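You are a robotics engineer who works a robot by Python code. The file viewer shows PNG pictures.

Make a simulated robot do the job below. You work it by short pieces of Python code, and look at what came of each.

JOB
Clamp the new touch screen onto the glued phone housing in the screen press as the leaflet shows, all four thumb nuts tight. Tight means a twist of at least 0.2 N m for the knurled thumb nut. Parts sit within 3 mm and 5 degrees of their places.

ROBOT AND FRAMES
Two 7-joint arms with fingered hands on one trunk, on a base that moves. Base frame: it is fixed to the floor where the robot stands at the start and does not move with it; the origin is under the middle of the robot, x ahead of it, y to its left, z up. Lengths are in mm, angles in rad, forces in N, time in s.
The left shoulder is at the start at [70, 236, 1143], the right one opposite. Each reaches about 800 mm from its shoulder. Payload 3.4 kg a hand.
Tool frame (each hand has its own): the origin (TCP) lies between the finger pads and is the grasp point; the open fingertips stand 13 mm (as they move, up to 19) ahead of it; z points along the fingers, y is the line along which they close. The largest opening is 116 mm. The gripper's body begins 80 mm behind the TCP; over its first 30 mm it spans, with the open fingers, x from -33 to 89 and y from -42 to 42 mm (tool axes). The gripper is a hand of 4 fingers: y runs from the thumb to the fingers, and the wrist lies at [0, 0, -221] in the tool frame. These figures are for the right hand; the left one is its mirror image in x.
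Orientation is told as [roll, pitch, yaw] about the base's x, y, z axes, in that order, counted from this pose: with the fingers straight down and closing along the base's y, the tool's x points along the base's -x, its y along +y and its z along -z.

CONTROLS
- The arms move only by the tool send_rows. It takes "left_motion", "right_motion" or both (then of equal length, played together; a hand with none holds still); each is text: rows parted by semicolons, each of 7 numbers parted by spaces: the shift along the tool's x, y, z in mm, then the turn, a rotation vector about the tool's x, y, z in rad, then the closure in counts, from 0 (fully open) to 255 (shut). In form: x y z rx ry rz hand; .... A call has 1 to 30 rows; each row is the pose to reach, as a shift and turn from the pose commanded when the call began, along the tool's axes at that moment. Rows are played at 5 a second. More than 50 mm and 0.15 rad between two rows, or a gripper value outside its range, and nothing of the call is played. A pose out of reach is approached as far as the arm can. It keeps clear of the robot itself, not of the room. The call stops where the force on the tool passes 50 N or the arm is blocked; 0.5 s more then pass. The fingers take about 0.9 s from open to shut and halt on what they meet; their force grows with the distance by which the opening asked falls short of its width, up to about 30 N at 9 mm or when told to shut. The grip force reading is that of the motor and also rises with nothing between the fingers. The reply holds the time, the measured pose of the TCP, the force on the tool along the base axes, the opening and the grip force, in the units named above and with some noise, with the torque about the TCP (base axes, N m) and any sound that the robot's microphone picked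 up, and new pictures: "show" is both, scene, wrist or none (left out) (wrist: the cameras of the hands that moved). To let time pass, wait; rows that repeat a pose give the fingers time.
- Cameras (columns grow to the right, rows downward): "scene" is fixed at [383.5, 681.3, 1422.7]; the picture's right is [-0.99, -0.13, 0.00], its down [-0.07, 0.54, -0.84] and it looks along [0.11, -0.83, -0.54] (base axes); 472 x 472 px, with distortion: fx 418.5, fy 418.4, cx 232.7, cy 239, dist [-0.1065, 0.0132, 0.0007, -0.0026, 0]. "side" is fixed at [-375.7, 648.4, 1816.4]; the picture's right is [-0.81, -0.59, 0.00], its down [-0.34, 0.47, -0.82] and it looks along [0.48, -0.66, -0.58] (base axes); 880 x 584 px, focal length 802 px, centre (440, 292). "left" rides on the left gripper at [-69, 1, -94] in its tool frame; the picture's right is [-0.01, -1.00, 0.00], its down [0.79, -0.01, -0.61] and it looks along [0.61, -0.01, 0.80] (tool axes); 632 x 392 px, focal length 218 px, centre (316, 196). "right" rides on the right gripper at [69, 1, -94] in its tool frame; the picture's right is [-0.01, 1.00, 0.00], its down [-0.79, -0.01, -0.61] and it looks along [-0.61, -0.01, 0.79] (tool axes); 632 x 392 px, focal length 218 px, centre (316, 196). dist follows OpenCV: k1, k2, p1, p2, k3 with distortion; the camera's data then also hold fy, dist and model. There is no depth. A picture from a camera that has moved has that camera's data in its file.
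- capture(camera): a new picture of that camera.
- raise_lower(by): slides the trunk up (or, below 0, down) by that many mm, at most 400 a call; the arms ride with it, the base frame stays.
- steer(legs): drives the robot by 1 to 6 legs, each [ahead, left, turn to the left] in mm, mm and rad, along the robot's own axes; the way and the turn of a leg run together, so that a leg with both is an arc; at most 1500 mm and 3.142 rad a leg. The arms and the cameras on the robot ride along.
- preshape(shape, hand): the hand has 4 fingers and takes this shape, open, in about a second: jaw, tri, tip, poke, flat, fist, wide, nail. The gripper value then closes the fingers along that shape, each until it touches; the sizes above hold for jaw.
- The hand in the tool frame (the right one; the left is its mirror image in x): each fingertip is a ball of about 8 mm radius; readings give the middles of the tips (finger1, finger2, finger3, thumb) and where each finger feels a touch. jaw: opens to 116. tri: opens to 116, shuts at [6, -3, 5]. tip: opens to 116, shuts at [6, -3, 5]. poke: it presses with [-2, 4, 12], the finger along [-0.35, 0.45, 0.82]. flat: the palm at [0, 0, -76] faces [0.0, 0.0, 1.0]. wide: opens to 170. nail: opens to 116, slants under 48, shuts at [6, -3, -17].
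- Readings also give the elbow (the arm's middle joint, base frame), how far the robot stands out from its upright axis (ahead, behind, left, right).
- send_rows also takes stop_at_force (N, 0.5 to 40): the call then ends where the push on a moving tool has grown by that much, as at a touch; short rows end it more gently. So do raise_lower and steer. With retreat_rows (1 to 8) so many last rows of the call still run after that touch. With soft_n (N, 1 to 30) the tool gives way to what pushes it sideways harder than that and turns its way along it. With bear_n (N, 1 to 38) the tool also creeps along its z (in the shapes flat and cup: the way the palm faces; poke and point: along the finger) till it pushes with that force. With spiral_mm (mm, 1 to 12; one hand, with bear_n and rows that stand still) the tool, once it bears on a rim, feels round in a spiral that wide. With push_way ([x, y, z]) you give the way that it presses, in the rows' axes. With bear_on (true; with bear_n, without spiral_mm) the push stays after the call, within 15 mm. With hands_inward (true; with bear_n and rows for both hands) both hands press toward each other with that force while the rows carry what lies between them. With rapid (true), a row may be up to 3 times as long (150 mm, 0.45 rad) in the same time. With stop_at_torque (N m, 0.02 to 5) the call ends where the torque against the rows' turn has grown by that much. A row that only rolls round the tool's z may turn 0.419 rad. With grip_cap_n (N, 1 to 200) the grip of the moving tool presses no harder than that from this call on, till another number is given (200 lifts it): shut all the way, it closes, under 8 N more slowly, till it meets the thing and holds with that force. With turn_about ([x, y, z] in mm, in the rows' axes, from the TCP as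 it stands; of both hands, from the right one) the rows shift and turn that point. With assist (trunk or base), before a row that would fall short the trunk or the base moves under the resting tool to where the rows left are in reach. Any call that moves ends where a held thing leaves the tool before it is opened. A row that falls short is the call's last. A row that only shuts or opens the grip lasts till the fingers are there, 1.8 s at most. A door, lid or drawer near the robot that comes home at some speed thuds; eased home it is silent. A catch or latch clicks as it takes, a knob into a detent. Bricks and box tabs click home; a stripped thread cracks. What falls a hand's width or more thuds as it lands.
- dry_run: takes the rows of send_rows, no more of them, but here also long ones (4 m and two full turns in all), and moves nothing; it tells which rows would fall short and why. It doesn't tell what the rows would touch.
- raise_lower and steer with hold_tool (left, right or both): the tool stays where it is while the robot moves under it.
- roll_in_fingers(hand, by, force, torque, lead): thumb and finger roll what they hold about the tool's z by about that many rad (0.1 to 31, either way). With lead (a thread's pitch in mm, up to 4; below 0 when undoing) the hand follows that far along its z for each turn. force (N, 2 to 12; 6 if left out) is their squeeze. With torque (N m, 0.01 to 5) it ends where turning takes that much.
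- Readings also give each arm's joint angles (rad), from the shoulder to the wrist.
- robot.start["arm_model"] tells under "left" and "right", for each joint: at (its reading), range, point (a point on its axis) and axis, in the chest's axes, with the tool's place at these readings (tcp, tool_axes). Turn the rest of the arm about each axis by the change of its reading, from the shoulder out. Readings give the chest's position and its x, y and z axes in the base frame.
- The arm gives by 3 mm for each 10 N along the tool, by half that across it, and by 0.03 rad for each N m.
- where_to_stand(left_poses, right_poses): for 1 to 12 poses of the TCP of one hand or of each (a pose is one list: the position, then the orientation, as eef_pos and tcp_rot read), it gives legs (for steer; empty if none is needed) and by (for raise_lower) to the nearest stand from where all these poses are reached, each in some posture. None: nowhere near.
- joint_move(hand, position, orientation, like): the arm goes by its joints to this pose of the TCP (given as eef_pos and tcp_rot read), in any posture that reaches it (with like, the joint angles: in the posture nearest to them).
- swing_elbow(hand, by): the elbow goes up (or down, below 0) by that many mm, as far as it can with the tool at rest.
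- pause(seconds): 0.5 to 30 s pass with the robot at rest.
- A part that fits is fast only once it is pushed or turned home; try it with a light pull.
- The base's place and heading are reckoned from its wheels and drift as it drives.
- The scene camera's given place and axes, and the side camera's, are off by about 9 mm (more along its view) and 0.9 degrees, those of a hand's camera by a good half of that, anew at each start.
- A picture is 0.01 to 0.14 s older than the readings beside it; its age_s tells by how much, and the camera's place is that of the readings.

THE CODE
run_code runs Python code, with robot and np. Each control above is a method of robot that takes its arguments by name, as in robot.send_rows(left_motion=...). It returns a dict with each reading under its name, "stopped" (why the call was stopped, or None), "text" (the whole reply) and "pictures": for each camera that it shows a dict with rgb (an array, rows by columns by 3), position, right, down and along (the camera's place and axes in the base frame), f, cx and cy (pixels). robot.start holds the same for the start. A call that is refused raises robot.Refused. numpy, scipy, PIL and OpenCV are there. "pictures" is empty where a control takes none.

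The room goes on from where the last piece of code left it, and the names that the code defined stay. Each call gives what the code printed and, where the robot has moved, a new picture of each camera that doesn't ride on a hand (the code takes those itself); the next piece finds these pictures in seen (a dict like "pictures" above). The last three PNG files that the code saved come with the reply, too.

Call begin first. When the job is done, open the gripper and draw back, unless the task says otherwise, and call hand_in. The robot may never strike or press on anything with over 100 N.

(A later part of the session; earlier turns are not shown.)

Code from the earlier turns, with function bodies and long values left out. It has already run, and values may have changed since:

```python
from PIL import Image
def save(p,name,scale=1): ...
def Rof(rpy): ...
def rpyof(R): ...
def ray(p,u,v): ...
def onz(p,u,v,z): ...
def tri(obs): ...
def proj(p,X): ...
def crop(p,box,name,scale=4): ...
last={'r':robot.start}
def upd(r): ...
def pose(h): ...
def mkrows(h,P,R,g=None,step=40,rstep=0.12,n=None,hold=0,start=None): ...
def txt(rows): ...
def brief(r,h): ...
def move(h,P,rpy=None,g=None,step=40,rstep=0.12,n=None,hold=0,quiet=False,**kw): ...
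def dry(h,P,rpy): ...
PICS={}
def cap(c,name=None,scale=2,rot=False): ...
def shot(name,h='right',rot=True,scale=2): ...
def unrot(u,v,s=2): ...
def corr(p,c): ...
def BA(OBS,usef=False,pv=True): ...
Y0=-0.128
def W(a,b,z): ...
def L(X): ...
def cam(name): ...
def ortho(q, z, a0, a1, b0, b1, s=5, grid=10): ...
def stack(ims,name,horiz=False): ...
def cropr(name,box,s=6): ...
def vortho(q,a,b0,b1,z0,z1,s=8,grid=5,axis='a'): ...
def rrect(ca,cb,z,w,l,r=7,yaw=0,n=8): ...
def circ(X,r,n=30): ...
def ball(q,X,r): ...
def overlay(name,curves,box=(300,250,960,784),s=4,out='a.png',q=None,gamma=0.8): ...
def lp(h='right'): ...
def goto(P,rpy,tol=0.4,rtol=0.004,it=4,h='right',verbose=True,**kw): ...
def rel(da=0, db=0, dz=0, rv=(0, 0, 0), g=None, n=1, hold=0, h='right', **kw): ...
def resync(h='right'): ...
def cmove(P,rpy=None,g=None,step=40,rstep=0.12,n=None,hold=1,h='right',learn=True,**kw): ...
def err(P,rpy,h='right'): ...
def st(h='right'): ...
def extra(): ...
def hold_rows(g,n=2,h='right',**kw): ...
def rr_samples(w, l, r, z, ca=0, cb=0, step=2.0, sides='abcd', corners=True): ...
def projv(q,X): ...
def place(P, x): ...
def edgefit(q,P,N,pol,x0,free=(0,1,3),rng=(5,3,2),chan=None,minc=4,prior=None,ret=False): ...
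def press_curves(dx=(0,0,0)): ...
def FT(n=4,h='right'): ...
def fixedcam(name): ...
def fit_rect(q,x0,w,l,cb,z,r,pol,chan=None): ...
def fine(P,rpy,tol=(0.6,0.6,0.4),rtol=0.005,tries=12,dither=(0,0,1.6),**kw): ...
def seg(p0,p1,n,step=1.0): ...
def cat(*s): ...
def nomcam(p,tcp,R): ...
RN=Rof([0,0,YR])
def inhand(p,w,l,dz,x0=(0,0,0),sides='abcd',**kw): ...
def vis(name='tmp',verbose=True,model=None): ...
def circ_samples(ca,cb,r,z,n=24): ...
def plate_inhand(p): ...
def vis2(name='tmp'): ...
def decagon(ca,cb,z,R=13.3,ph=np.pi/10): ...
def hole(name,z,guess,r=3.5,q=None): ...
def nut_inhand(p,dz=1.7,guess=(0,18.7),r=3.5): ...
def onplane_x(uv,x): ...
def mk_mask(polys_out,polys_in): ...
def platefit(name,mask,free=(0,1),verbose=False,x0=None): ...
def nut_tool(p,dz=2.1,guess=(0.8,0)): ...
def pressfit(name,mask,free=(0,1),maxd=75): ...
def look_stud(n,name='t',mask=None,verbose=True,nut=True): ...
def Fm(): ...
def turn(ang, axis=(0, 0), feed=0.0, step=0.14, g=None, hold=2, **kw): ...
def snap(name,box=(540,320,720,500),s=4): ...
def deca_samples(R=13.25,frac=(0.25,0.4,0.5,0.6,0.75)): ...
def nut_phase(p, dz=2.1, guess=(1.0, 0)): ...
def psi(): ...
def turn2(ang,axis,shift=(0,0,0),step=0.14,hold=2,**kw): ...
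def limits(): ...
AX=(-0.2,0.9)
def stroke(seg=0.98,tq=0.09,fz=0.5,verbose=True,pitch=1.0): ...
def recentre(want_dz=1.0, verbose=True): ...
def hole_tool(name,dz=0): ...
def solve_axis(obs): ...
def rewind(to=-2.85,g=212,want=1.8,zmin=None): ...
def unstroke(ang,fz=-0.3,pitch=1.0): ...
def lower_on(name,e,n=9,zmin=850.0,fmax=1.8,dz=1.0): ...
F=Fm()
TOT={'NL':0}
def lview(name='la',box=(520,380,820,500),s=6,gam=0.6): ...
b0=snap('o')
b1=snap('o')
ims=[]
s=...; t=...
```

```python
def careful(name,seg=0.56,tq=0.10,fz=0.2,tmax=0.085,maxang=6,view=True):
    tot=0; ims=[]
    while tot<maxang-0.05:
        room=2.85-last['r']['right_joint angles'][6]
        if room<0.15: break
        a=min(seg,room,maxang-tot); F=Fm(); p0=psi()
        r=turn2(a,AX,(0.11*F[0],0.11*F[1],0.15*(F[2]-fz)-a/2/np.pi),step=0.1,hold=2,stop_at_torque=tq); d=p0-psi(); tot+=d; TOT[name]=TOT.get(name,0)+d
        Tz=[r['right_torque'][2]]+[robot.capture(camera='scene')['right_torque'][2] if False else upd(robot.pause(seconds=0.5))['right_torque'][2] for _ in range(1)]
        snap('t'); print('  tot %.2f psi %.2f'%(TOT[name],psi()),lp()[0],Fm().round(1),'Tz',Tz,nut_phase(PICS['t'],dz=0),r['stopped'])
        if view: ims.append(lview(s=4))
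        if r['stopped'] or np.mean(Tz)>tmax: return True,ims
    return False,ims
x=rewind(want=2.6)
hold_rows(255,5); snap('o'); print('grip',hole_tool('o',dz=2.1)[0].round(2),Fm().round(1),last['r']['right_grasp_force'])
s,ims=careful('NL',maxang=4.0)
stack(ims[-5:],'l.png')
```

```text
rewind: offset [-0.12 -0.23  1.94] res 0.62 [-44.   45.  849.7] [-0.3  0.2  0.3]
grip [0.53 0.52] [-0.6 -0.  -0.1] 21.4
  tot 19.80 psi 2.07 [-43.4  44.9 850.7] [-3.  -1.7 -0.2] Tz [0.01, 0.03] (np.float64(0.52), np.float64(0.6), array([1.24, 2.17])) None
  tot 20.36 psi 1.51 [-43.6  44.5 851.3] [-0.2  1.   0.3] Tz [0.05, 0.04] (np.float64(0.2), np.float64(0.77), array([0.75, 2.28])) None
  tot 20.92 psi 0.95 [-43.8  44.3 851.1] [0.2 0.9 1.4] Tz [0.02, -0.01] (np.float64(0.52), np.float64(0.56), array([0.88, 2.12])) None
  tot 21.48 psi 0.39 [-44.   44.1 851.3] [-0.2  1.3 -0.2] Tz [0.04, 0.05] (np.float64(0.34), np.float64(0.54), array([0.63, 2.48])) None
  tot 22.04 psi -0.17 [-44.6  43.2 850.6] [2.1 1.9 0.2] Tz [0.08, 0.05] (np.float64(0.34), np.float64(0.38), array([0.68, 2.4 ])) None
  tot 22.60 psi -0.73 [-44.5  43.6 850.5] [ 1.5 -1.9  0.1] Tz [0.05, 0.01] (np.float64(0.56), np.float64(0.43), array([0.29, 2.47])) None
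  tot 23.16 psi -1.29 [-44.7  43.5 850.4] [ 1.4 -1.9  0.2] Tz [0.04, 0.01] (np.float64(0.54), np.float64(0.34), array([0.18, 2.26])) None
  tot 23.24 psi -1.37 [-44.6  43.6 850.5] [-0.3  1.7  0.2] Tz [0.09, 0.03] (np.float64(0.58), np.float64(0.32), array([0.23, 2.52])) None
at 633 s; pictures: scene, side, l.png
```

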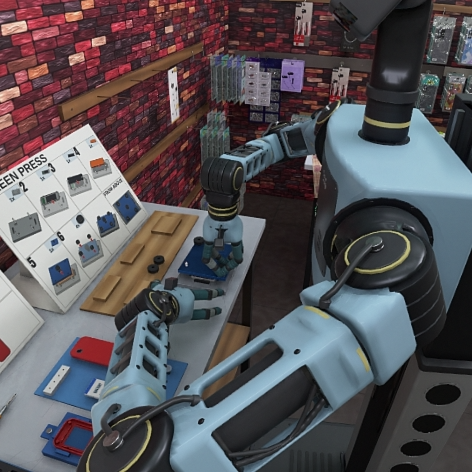

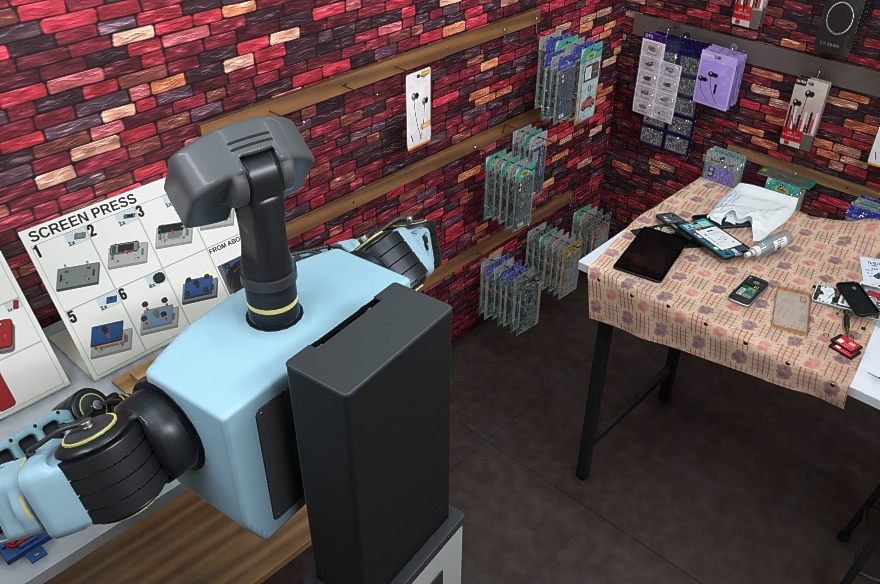

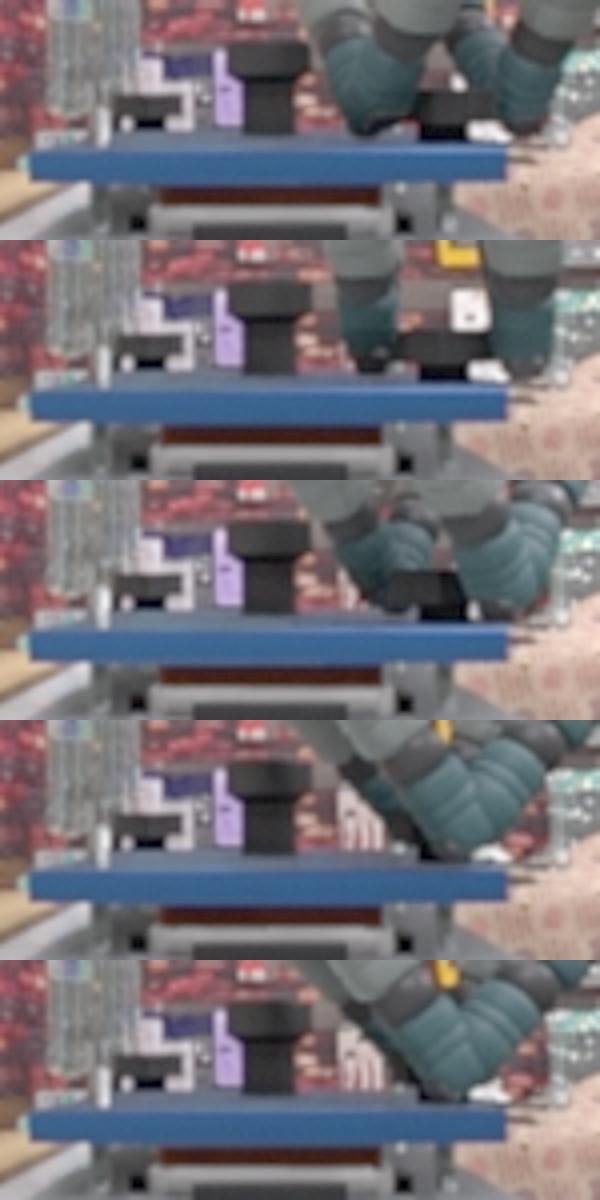

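```python
bx=(560,340,700,460)
ims=[snap('t',bx,4)]
for k in range(4):
    F=Fm(); r=turn2(0.2,AX,(0.11*F[0],0.11*F[1],0),step=0.1,hold=2,stop_at_torque=0.15); TOT['NL']+=0.2
    ims.append(snap('t',bx,4)); print(round(psi(),2),r['right_torque'],Fm().round(1),r['right_grasp_force'],r['right_fingertips'],r['stopped'])
stack(ims,'r.png',True)
print(r['text'])
```

```text
-1.57 [-0.01, 0.04, 0.07] [ 0.7 -1.1 -0.1] 29.9 [[19.1, 5.8, 4.3], [-19.1, 1.9, 1.0], [-19.3, -4.1, 3.5], [19.0, -0.1, 0.0]] None
-1.77 [0.01, 0.03, 0.04] [ 1.7 -4.7  0.2] 30.1 [[19.1, 5.8, 4.3], [-19.1, 1.9, 1.0], [-19.3, -4.1, 3.5], [19.0, -0.1, 0.0]] None
-1.96 [-0.01, -0.01, 0.12] [ 1.6 -2.   0.1] 29.7 [[19.1, 5.8, 4.3], [-19.1, 1.9, 1.0], [-19.3, -4.1, 3.5], [19.0, -0.1, 0.0]] None
-2.17 [-0.03, 0.02, 0.03] [-1.3 -2.5 -0.4] 29.7 [[19.1, 5.8, 4.3], [-19.1, 1.9, 1.0], [-19.3, -4.1, 3.5], [19.0, -0.1, 0.0]] None
time_s: 637.7
left_eef_pos: [550.5, 66.9, 849.5]
left_tcp_rot: [-0.006, 0.998, 1.491]
left_force: [0.5, 0.1, -0.9]
left_mean force: [0.6, 0.18, -0.33]
left_torque: [0.0, -0.02, -0.02]
left_finger_gap: 115.7
left_grasp_force: 0.1
left_shape: jaw
left_fingertips: [[-18.7, 66.4, 5.4], [18.5, 65.7, 4.9], [18.3, -65.7, 4.9], [-19.2, -66.0, 5.0]]
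left_joint angles: [1.143, 0.728, -1.705, 1.953, -1.328, 0.44, 0.721]
left_elbow: [460.1, 525.8, 1057.6]
right_eef_pos: [490.9, -43.4, 849.0]
right_tcp_rot: [0.0, 0.002, -2.3]
right_force: [-1.8, -2.3, 1.1]
right_mean force: [-1.64, -2.31, -0.39]
right_torque: [-0.03, 0.02, 0.03]
right_finger_gap: 0.0
right_grasp_force: 29.7
right_shape: jaw
right_fingertips: [[19.1, 5.8, 4.3], [-19.1, 1.9, 1.0], [-19.3, -4.1, 3.5], [19.0, -0.1, 0.0]]
right_joint angles: [0.625, 0.981, -0.976, 2.447, 1.073, -1.77, 1.988]
right_elbow: [376.0, -319.0, 1023.5]
right joints allow a turn about the tool's z of: [1.047, -5.061]
trunk travel left (down, up): [-663.0, 277.0]
robot x, y, heading: [190.5, 132.9, 0.0]
stands out: [437.0, 263.0, 460.0, 522.0]
chest position: [192.9, 129.3, 1156.1]
chest axes: [[1.0, -0.0002, -0.0019], [0.0002, 1.0, 0.0008], [0.0019, -0.0008, 1.0]]
at 638 s; pictures: scene, side, r.png
```

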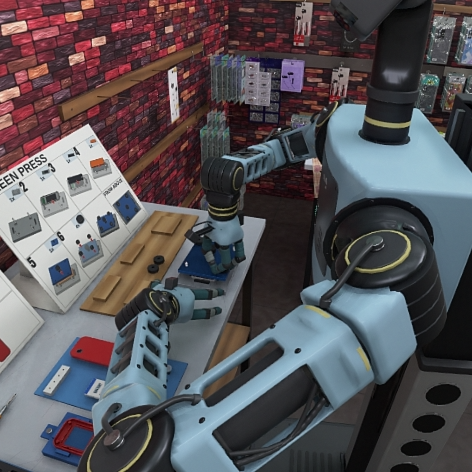

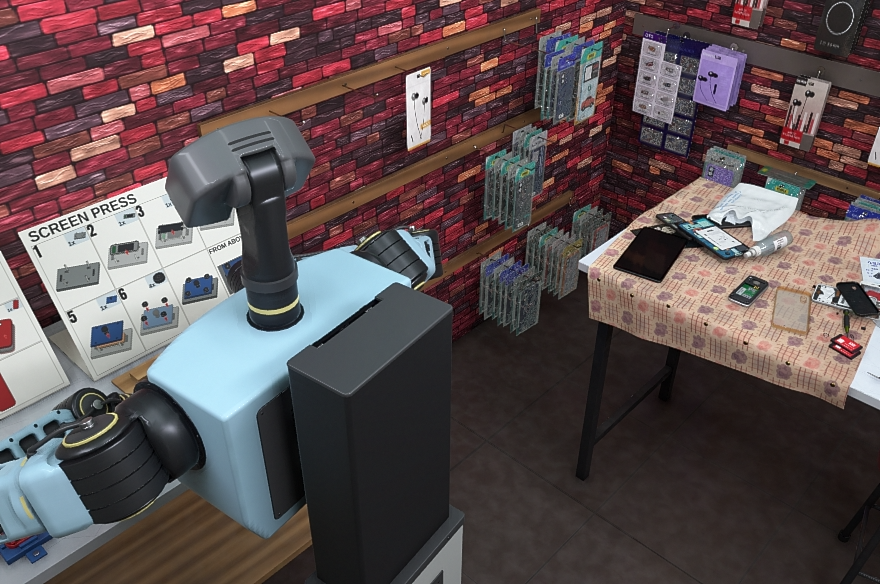

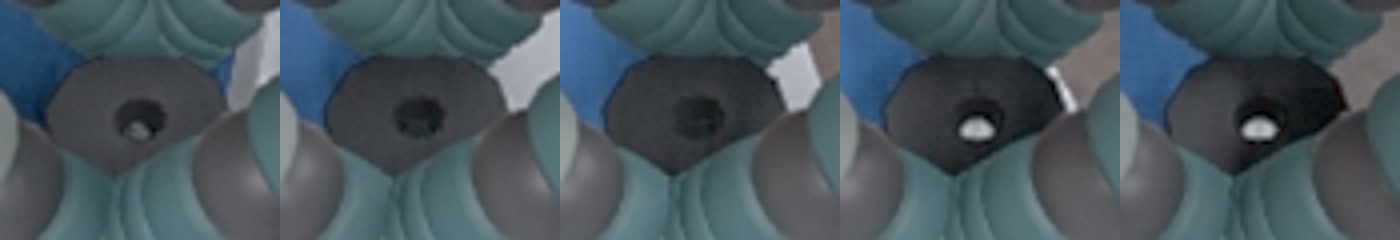

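```python
F=Fm(); rel(0.15*F[0],0.15*F[1],0,hold=2); FT(6)
ims=[lview()]
for k in range(2):
    F=Fm(); r=turn2(0.35,AX,(0.11*F[0],0.11*F[1],0),step=0.07,hold=2,stop_at_torque=0.12); TOT['NL']+=0.35
    print(round(psi(),2),r['right_torque'],Fm().round(1),r['stopped']); FT(5)
    if r['stopped']: break
ims.append(lview()); stack(ims,'l.png'); print(TOT)
```

```text
pos [-45.41  43.36 848.7 ] F [ 0.34 -1.84  0.6 ] T [-0.007 -0.014  0.073]
-2.52 [-0.03, 0.0, 0.11] [ 0.  -2.1 -0.1] None
pos [-45.42  43.46 848.9 ] F [ 1.37 -2.02 -0.32] T [ 0.016 -0.012  0.09 ]
-2.87 [-0.02, -0.01, 0.13] [ 1.1 -0.9 -0.5] None
pos [-45.32  43.47 849.  ] F [ 0.86 -1.02 -0.02] T [-0.001 -0.022  0.12 ]
{'NL': np.float64(24.736741228718337)}
at 650 s; pictures: scene, side, l.png
```

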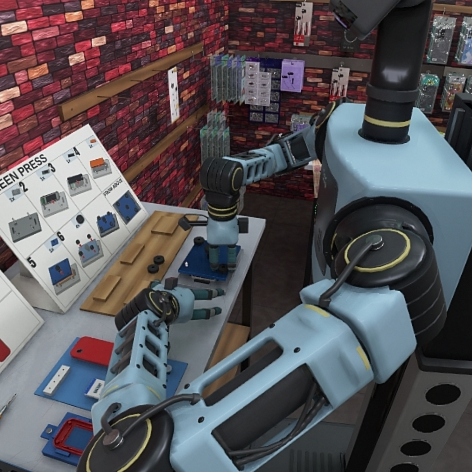

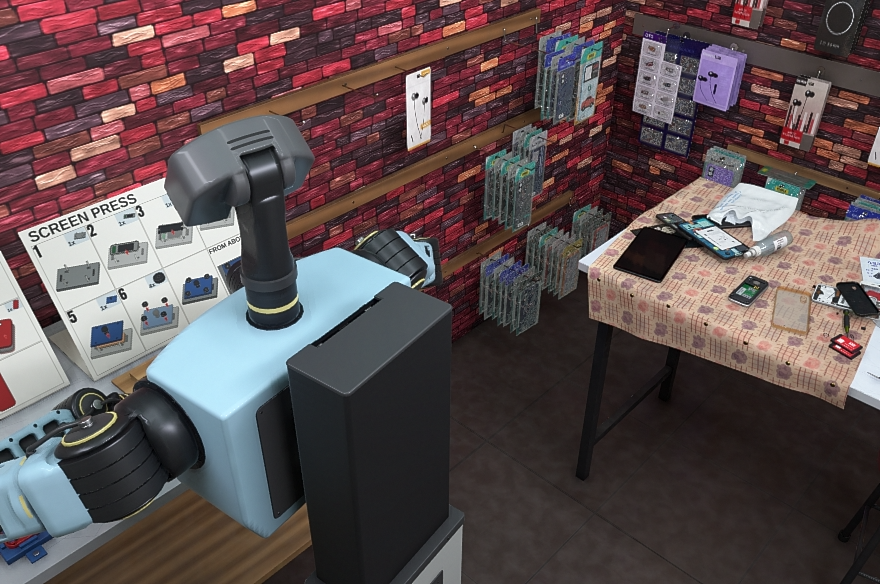

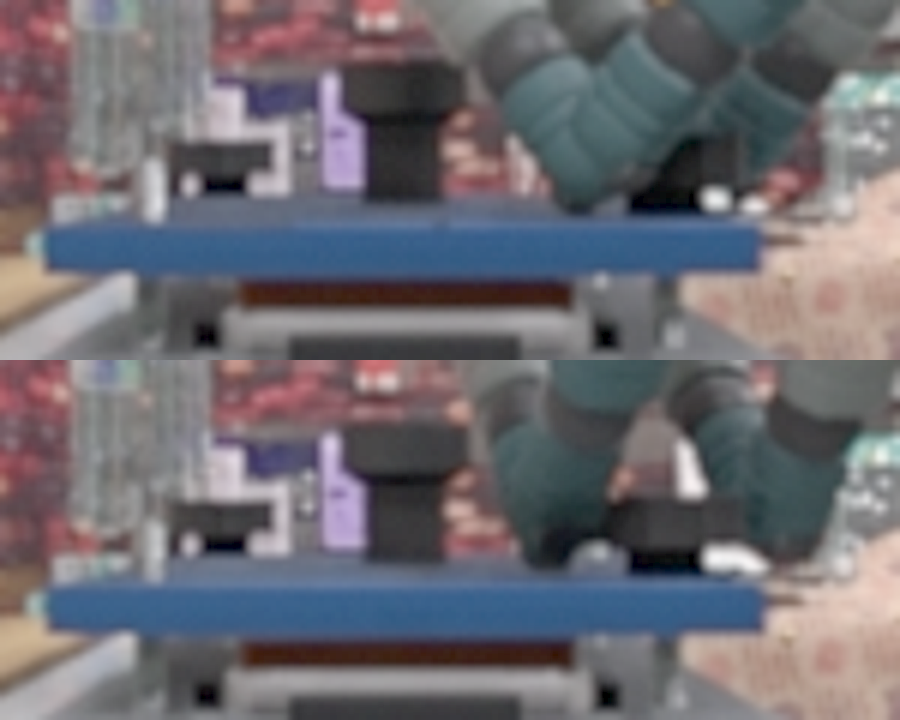

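```python
turn2(-0.03,AX,hold=0)
hold_rows(212,2); rel(0,0,42,n=4,hold=0); st()
turn2(-(0.03-psi()),(0,0),step=0.147,hold=0); st()
resync(); cmove(W(125,19,890),[0,0,Y0+0.03],g=215,step=30,hold=0)
cmove(W(125,18,845),[0,0,Y0+0.03],step=20,hold=2); st()
p=shot('n22'); n2,s=hole('n22',818.7,(125.1,18.7)); print(n2,s)
```

```text
t 653.1 [-44.   44.9 891.4] [ 0.    -0.003 -2.84 ] F [-1.3, 0.9, -0.3] T [0.01, -0.02, 0.01] gap 18.8 gf 0.1 stop None
t 657.7 [-43.5  44.6 891.6] [ 0.004 -0.001  0.034] F [-0.2, -0.1, 1.2] T [-0.04, -0.02, 0.02] gap 18.8 gf 0.0 stop None
t 660.7 [125.   16.7 844.6] [-0.003  0.002  0.033] F [-0.2, -0.6, -0.3] T [-0.01, 0.04, 0.01] gap 17.5 gf 0.2 stop None
[124.68376566  17.75066675] (32, 32, 0.16)
at 661 s; pictures: scene, side, n22.png
```

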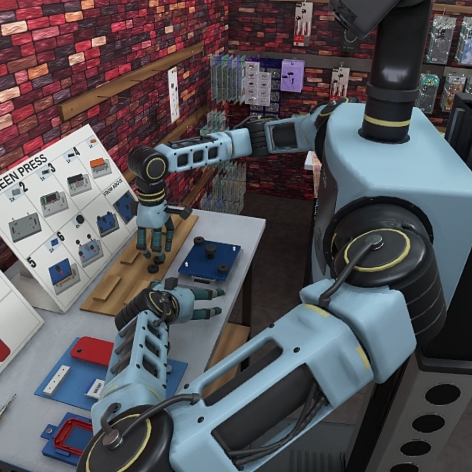

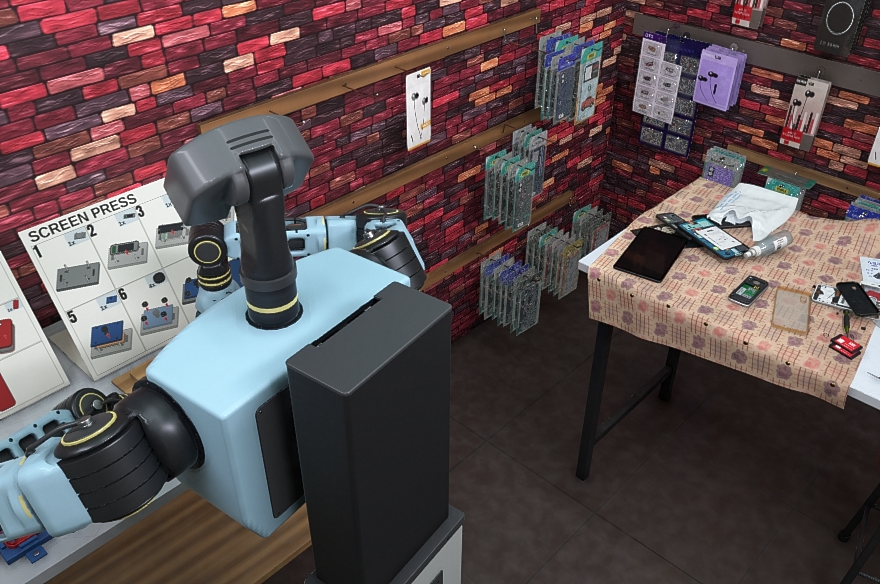

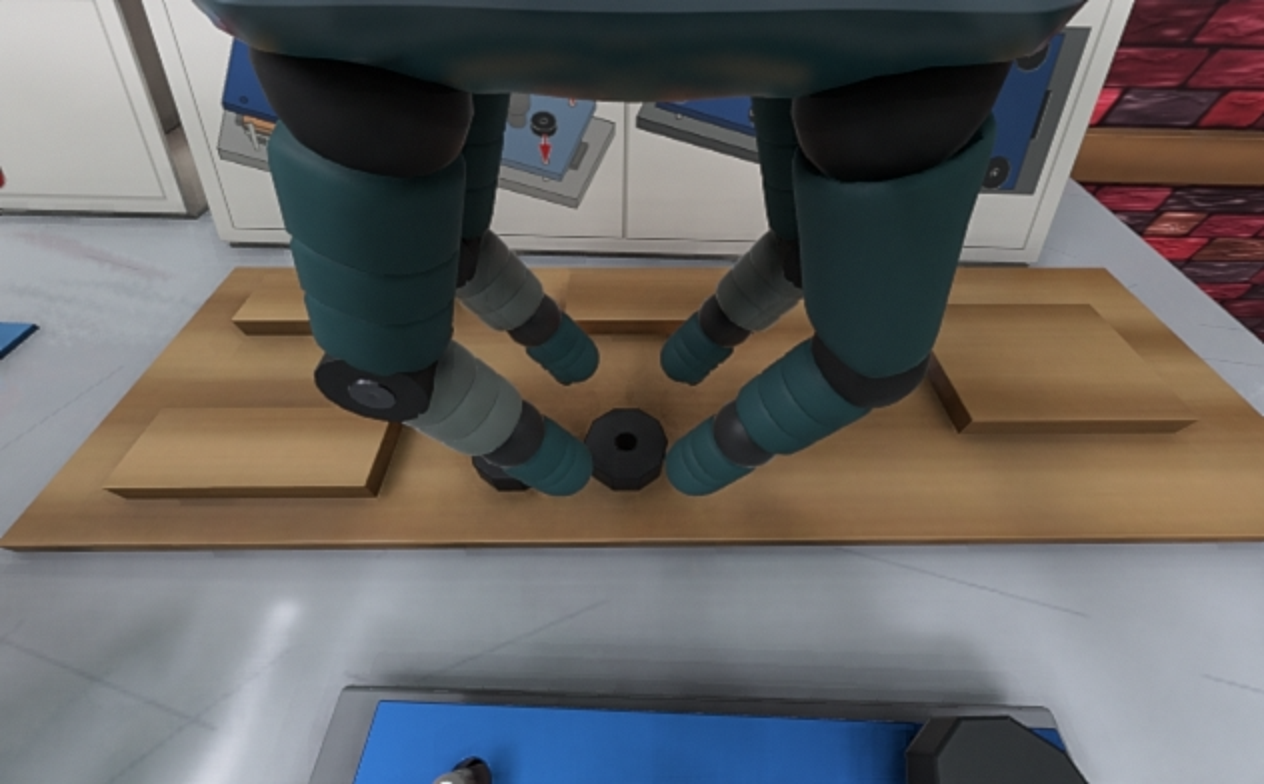

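```python
def pick(n):
    T=np.array([n[0]-0.1,n[1]-0.9])
    cmove(W(T[0],T[1],829),[0,0,Y0+0.03],step=8,hold=1,stop_at_force=3); st()
    r=cmove(W(T[0],T[1],821.8),[0,0,Y0+0.03],step=4,hold=2,stop_at_force=3); st()
    a0=snap('o'); h=hole_tool('o',dz=2.6)[0]; print('open',h,Fm())
    if r['stopped'] or abs(h[0]+0.2)>2 or abs(h[1]-0.9)>2: a0.save('r.png'); return False
    rel(-(h[0]+0.2)*0.6,(h[1]-0.9)*0.6,np.clip(821.4-lp()[0][2],-0.6,0.3),hold=0)
    hold_rows(255,4,grip_cap_n=200); st(); a1=snap('o'); print(hole_tool('o',dz=2.1),Fm())
    rel(0,0,16,n=3,hold=1); st(); a2=snap('o'); print(hole_tool('o',dz=2.1),Fm(),last['r']['right_fingertips'])
    stack([a0,a1,a2],'r.png',True); return True
pick(n2)
```

```text
t 662.4 [124.5  15.5 827.9] [-0.001  0.002  0.033] F [0.7, 0.0, 0.9] T [-0.02, 0.02, 0.0] gap 17.5 gf 0.0 stop None
t 663.4 [124.   17.2 821.1] [-0.003  0.002  0.033] F [-0.9, 0.5, -0.8] T [0.01, 0.03, -0.02] gap 17.5 gf 0.0 stop None
open [-0.47077912  1.9026629 ] [0.33721852 0.04340126 0.1       ]
t 665.8 [124.7  17.9 822.6] [-0.003  0.002  0.033] F [0.3, -0.2, -0.1] T [0.02, -0.01, -0.04] gap 0.0 gf 20.7 stop None
(array([0.59197643, 0.68289327]), (32, 32, 0.3)) [-0.05509189 -0.1986577   0.22      ]
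t 667.3 [124.5  15.8 838.8] [-0.003  0.002  0.033] F [0.8, 0.0, 0.6] T [0.01, -0.01, 0.0] gap 0.0 gf 29.2 stop None
(array([0.59909578, 0.91847273]), (32, 32, 0.3)) [0.79345534 0.10212061 0.6       ] [[18.7, 4.5, 4.1], [-19.7, 2.1, 1.7], [-18.5, -4.1, 4.2], [19.1, 0.5, 2.4]]
at 667 s; pictures: scene, side, r.png
```

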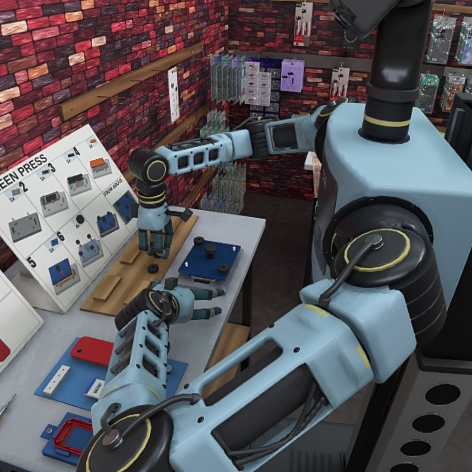

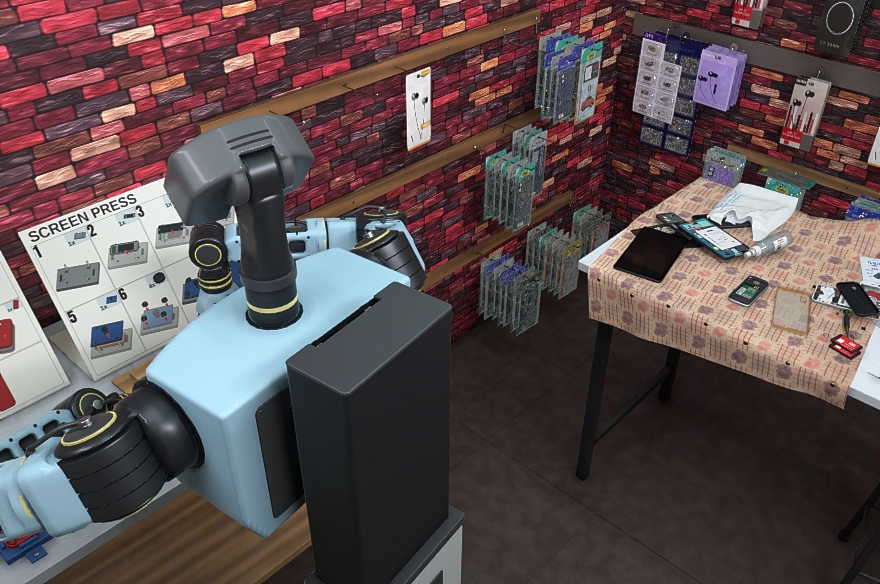

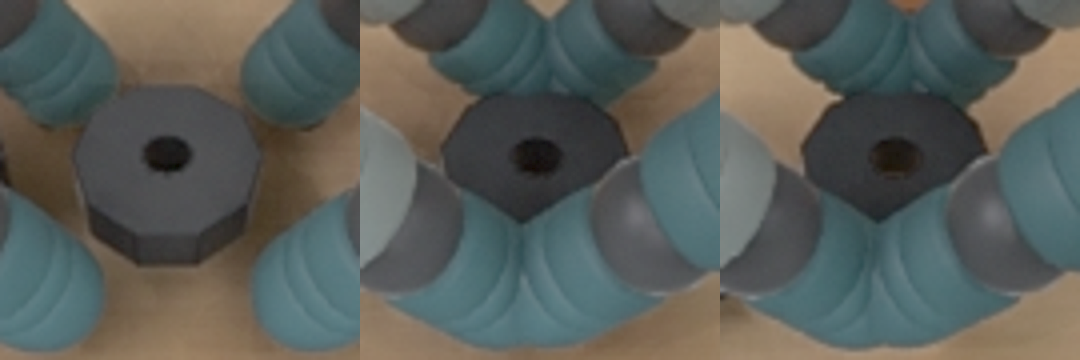

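```python
rel(0,0,-13,n=3,hold=1,stop_at_force=3); st()
rel(0,0,-3.2,n=2,hold=2,stop_at_force=3); st(); print(Fm())
hold_rows(215,2); a0=snap('o'); print(hole_tool('o',dz=2.1)[0],lp(),Fm())
rel(0,0,-1.0,hold=2); a1=snap('o'); print(hole_tool('o',dz=2.1)[0],lp(),Fm())
stack([a0,a1],'r.png',True)
```

```text
t 668.5 [125.8  17.8 825. ] [-0.001  0.002  0.032] F [0.4, -0.3, -0.7] T [0.02, 0.0, 0.0] gap 0.0 gf 29.5 stop None
t 669.5 [124.4  17.2 821.4] [-0.003  0.002  0.033] F [0.3, 0.4, -0.3] T [0.01, 0.02, -0.01] gap 0.0 gf 30.3 stop None
[ 0.03869013 -0.06559782 -0.3       ]
[-1.53059672 -3.97711152] (array([124.4,  16.8, 820.9]), array([-0.003,  0.002,  0.033])) [0.16674501 0.1928629  0.29      ]
[2.99514182 2.6759943 ] (array([124.4,  17. , 821.2]), array([-0.003,  0.002,  0.033])) [0.03879116 0.24697216 0.37      ]
at 672 s; pictures: scene, side, r.png
```

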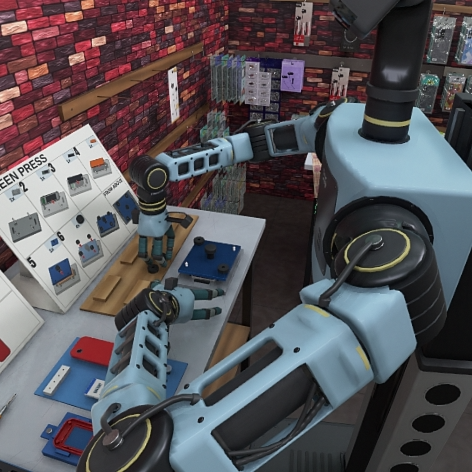

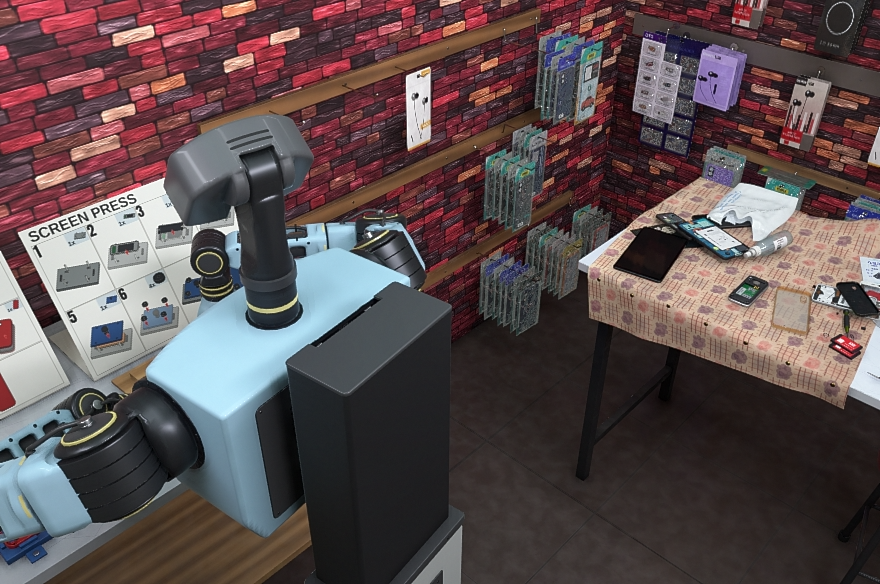

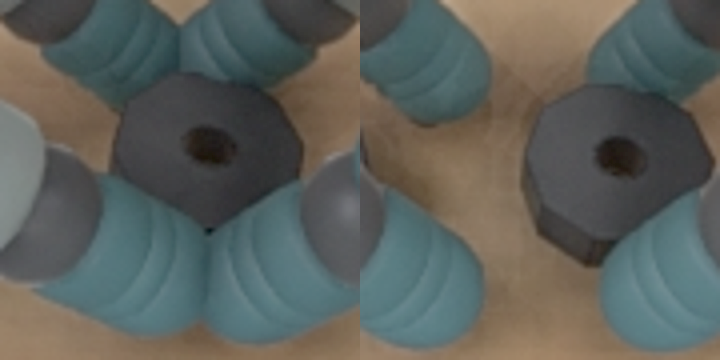

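```python
p=shot('r30'); print(last['r']['right_fingertips'],last['r']['right_finger_gap']); print([k for k in last['r'] if 'touch' in k],extra())
snap('o',(500,300,800,520),6).save('r.png')
lview('la',(300,380,600,560),6).save('l.png')
```

```text
[[19.3, 16.0, 4.4], [-18.5, 16.4, 3.8], [-18.8, -14.7, 3.4], [18.3, -15.5, 4.7]] 18.3
   | right_mean force: [-0.18, 0.18, 0.51]
   | right_fingertips: [[19.3, 16.0, 4.4], [-18.5, 16.4, 3.8], [-18.8, -14.7, 3.4], [18.3, -15.5, 4.7]]
   | right_touch: [-, -, [-12.9, -12.1, 3.3], [13.2, -12.3, 4.4]]
['right_touch'] None
at 673 s; pictures: scene, side, r30.png, r.png, l.png
```

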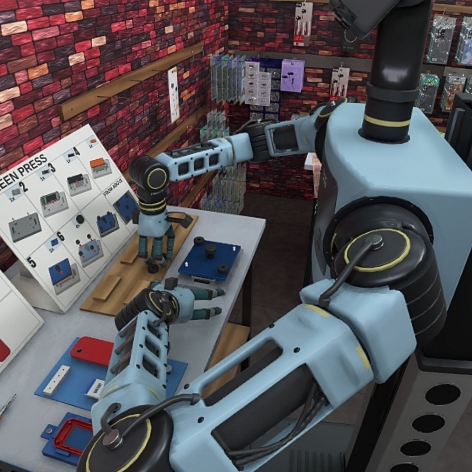

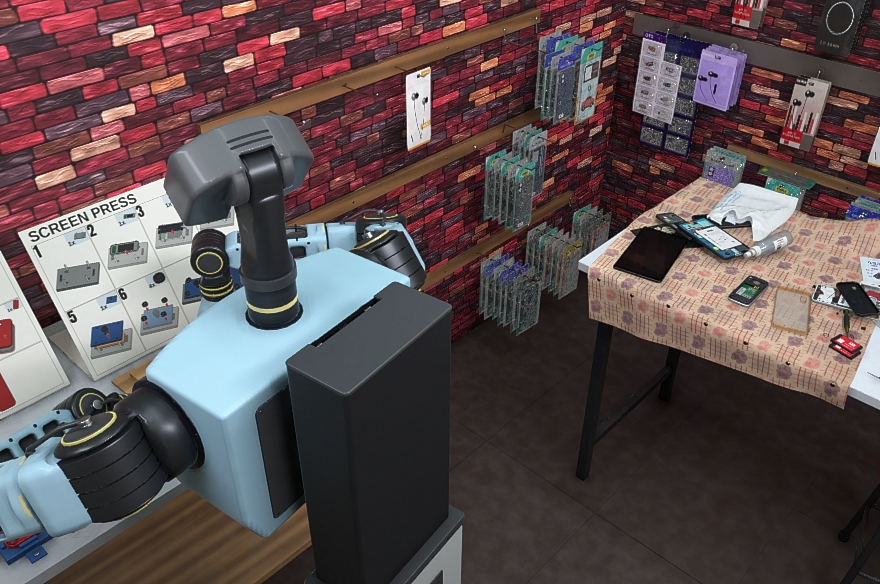

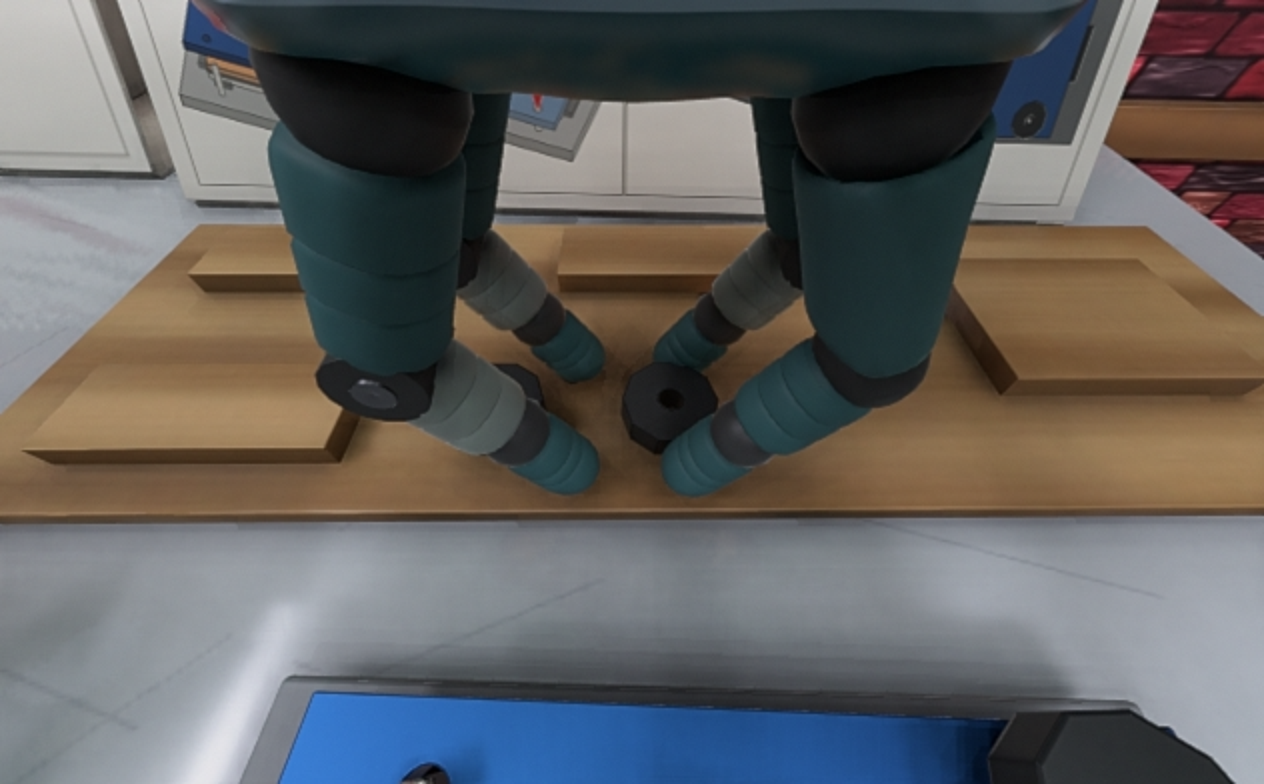

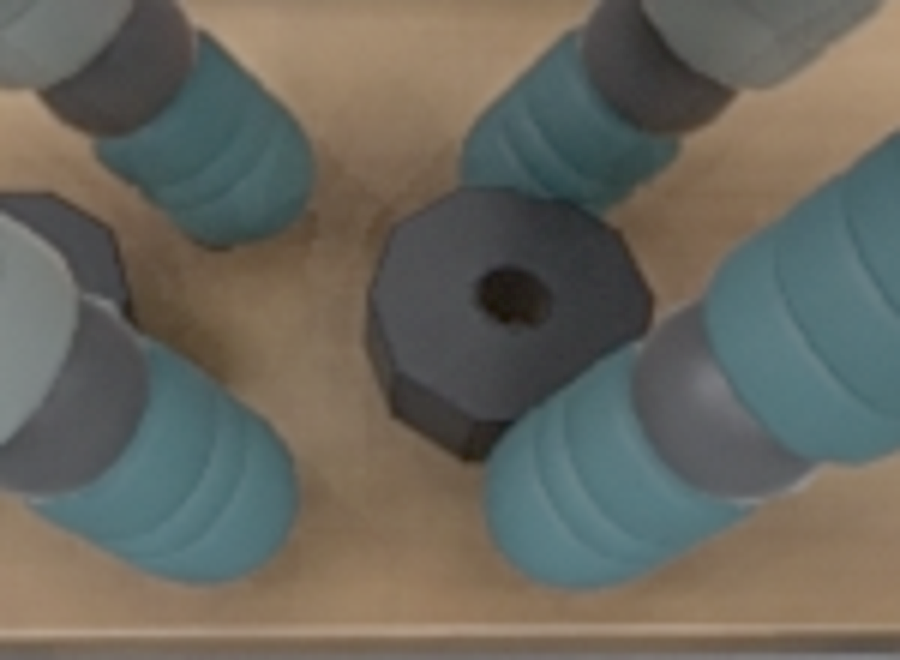

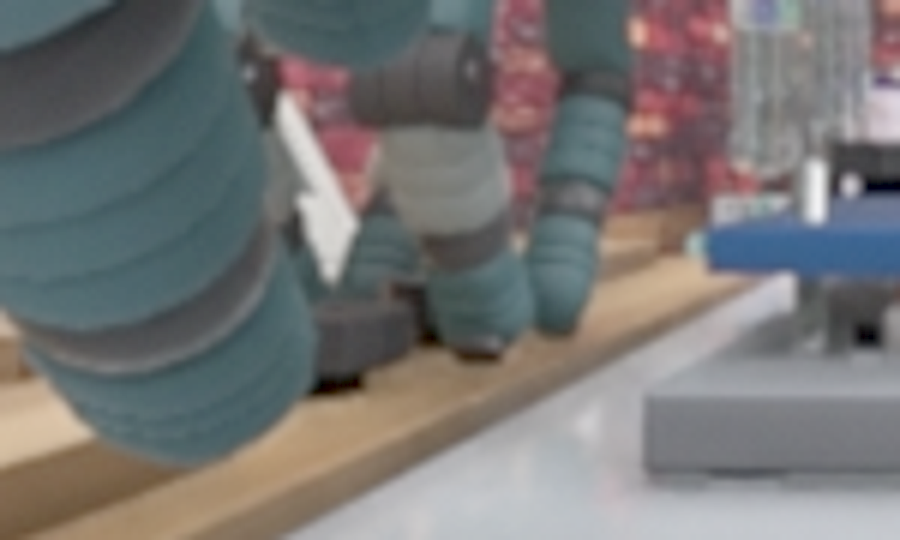

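```python
ims=[]
for g in (228,242):
    hold_rows(g,2); ims.append(snap('o')); print(g,last['r']['right_fingertips'],last['r'].get('right_touch'),Fm().round(1))
hold_rows(255,5); ims.append(snap('o')); print(last['r']['right_fingertips'],last['r'].get('right_touch'),Fm().round(1),hole_tool('o',dz=2.1),lp())
stack(ims,'r.png',True)
```

```text
228 [[19.6, 8.4, 3.1], [-19.3, 8.4, 2.9], [-18.9, -9.5, 3.2], [19.7, -10.0, 2.4]] [None, None, [-11.6, -5.6, 2.6], [12.6, -7.8, 2.8]] [ 0.2  0.3 -0. ]
242 [[19.1, 4.6, 2.4], [-19.7, 5.9, 2.3], [-19.0, -5.5, 2.9], [19.2, -7.4, 3.4]] None [-0.  -0.1 -0.1]
[[19.2, 1.4, 2.8], [-19.3, 2.8, 4.4], [-18.9, -2.5, 5.0], [19.1, -4.8, 3.5]] None [-0.2 -0.2  0.5] (array([ 0.06084711, -1.2485929 ]), (32, 32, 0.32)) (array([125. ,  16.6, 821.1]), array([-0.003,  0.002,  0.033]))
at 677 s; pictures: scene, side, r.png
```

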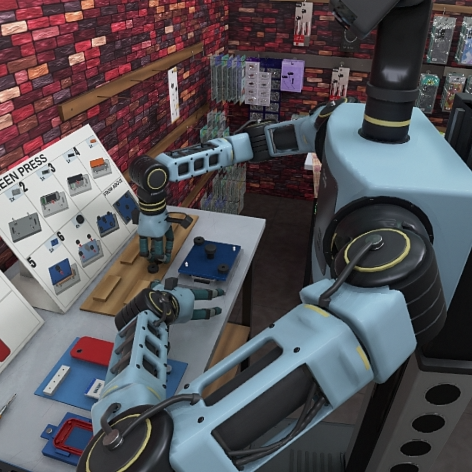

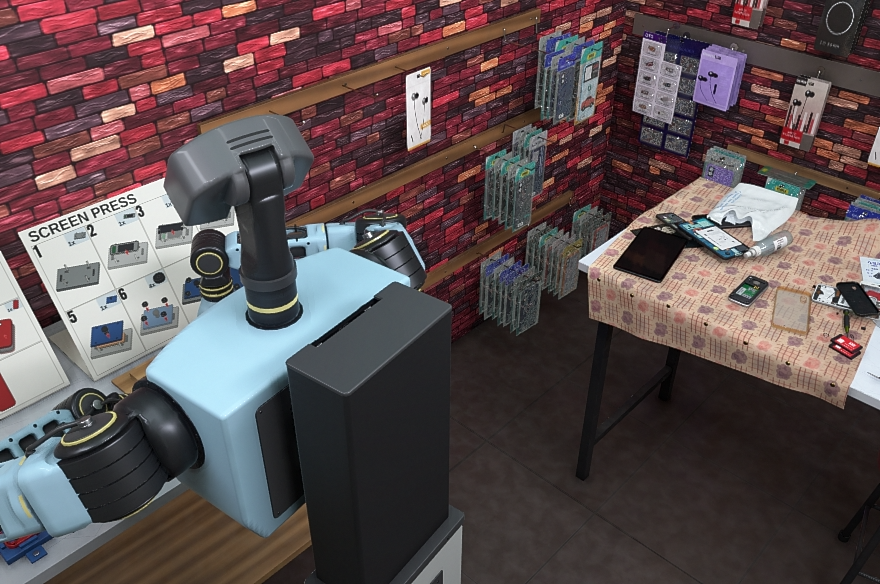

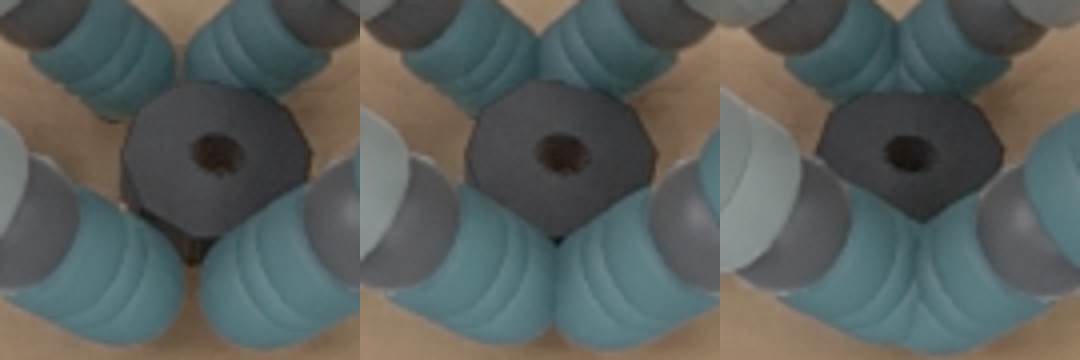

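```python
ims=[]
for k in range(5):
    rel(0,0,-0.7,hold=3); snap('o'); print(lp()[0],Fm().round(1),last['r']['right_torque'],hole_tool('o',dz=2.1)[0].round(2),last['r'].get('right_touch'))
    if Fm()[2]>5: break
ims.append(snap('o'))
rel(0,0,18,n=3,hold=2); ims.append(snap('o')); print(lp()[0],Fm().round(1),hole_tool('o',dz=2.1)[0].round(2),last['r']['right_fingertips'])
stack(ims,'r.png',True)
```

```text
[124.9  16.5 821. ] [0.3 0.5 1.5] [-0.03, -0.02, 0.01] [-0.11 -1.22] None
[124.9  16.6 820.6] [0.3 0.9 3.4] [-0.02, -0.02, 0.01] [-0.2  -1.15] None
[124.7  16.4 820.6] [-0.1  0.8  3.9] [-0.01, 0.0, -0.01] [-0.32 -1.12] None
[124.7  16.4 820.5] [0.  0.7 5.9] [0.01, -0.04, 0.0] [-0.36 -1.18] None
[124.2  15.2 834.6] [0.1 0.2 0. ] [ 7.34 -2.65] [[19.2, 1.4, 2.8], [-19.3, 2.8, 4.4], [-18.9, -2.5, 5.0], [19.1, -4.8, 3.5]]
at 682 s; pictures: scene, side, r.png
```

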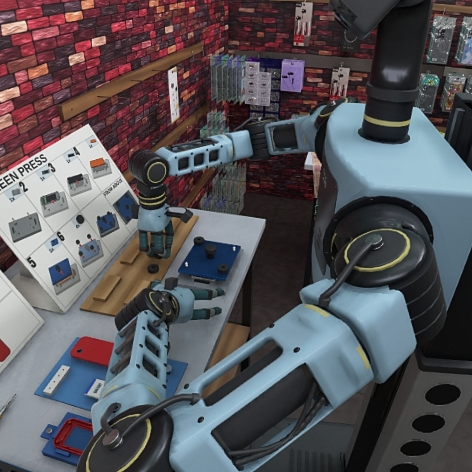

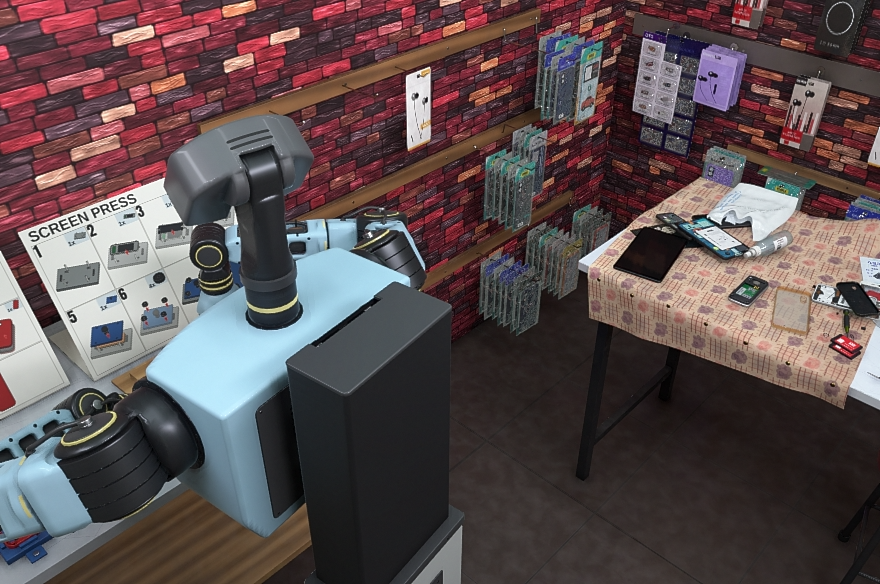

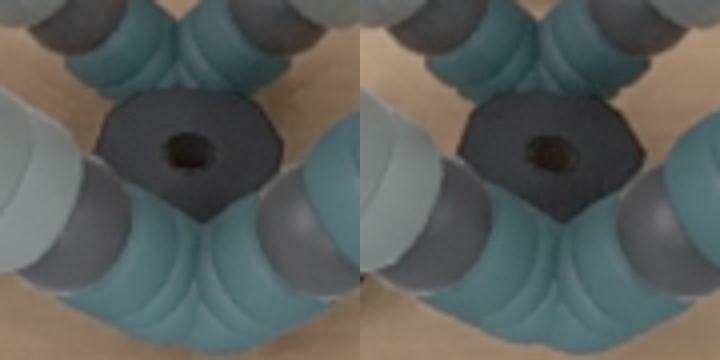

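```python
print(RN)
resync(); cmove(W(120,20,880),[0,0,Y0+0.03],step=20,hold=0)
cmove(W(44.2,45,880),[0,0,Y0-2.3],step=20,rstep=0.13,hold=1); st()
cmove(W(44.2,45,867),[0,0,Y0-2.3],step=12,hold=2); st()
e=look_stud('FL')
snap('o',(540,330,720,480),8).save('r.png')
lview('la',(480,360,720,500),8).save('l.png')
```

```text
[[ 0.12765076  0.99181918  0.        ]
 [ 0.99181918 -0.12765076  0.        ]
 [ 0.          0.         -1.        ]]
t 687.4 [ 46.   46.1 881.9] [ 0.002 -0.001 -2.3  ] F [0.0, -0.6, 0.9] T [0.01, -0.02, -0.01] gap 0.0 gf 30.2 stop None
t 688.4 [ 44.2  45.4 868.5] [ 0.002 -0.001 -2.3  ] F [-0.2, 0.4, 0.0] T [-0.03, 0.02, 0.0] gap 0.0 gf 29.7 stop None
err [ 0.78 -2.57] tcp [ 44.2  45.4 868.5] psi -2.3 off [-0.43 -1.35] (47, 53, 0.16) nut [-0.32 -1.45] (32, 32, 0.3) F [0.1, -0.05, -0.54] T [-0.03, 0.02, 0.0] None
at 688 s; pictures: scene, side, r.png, l.png
```

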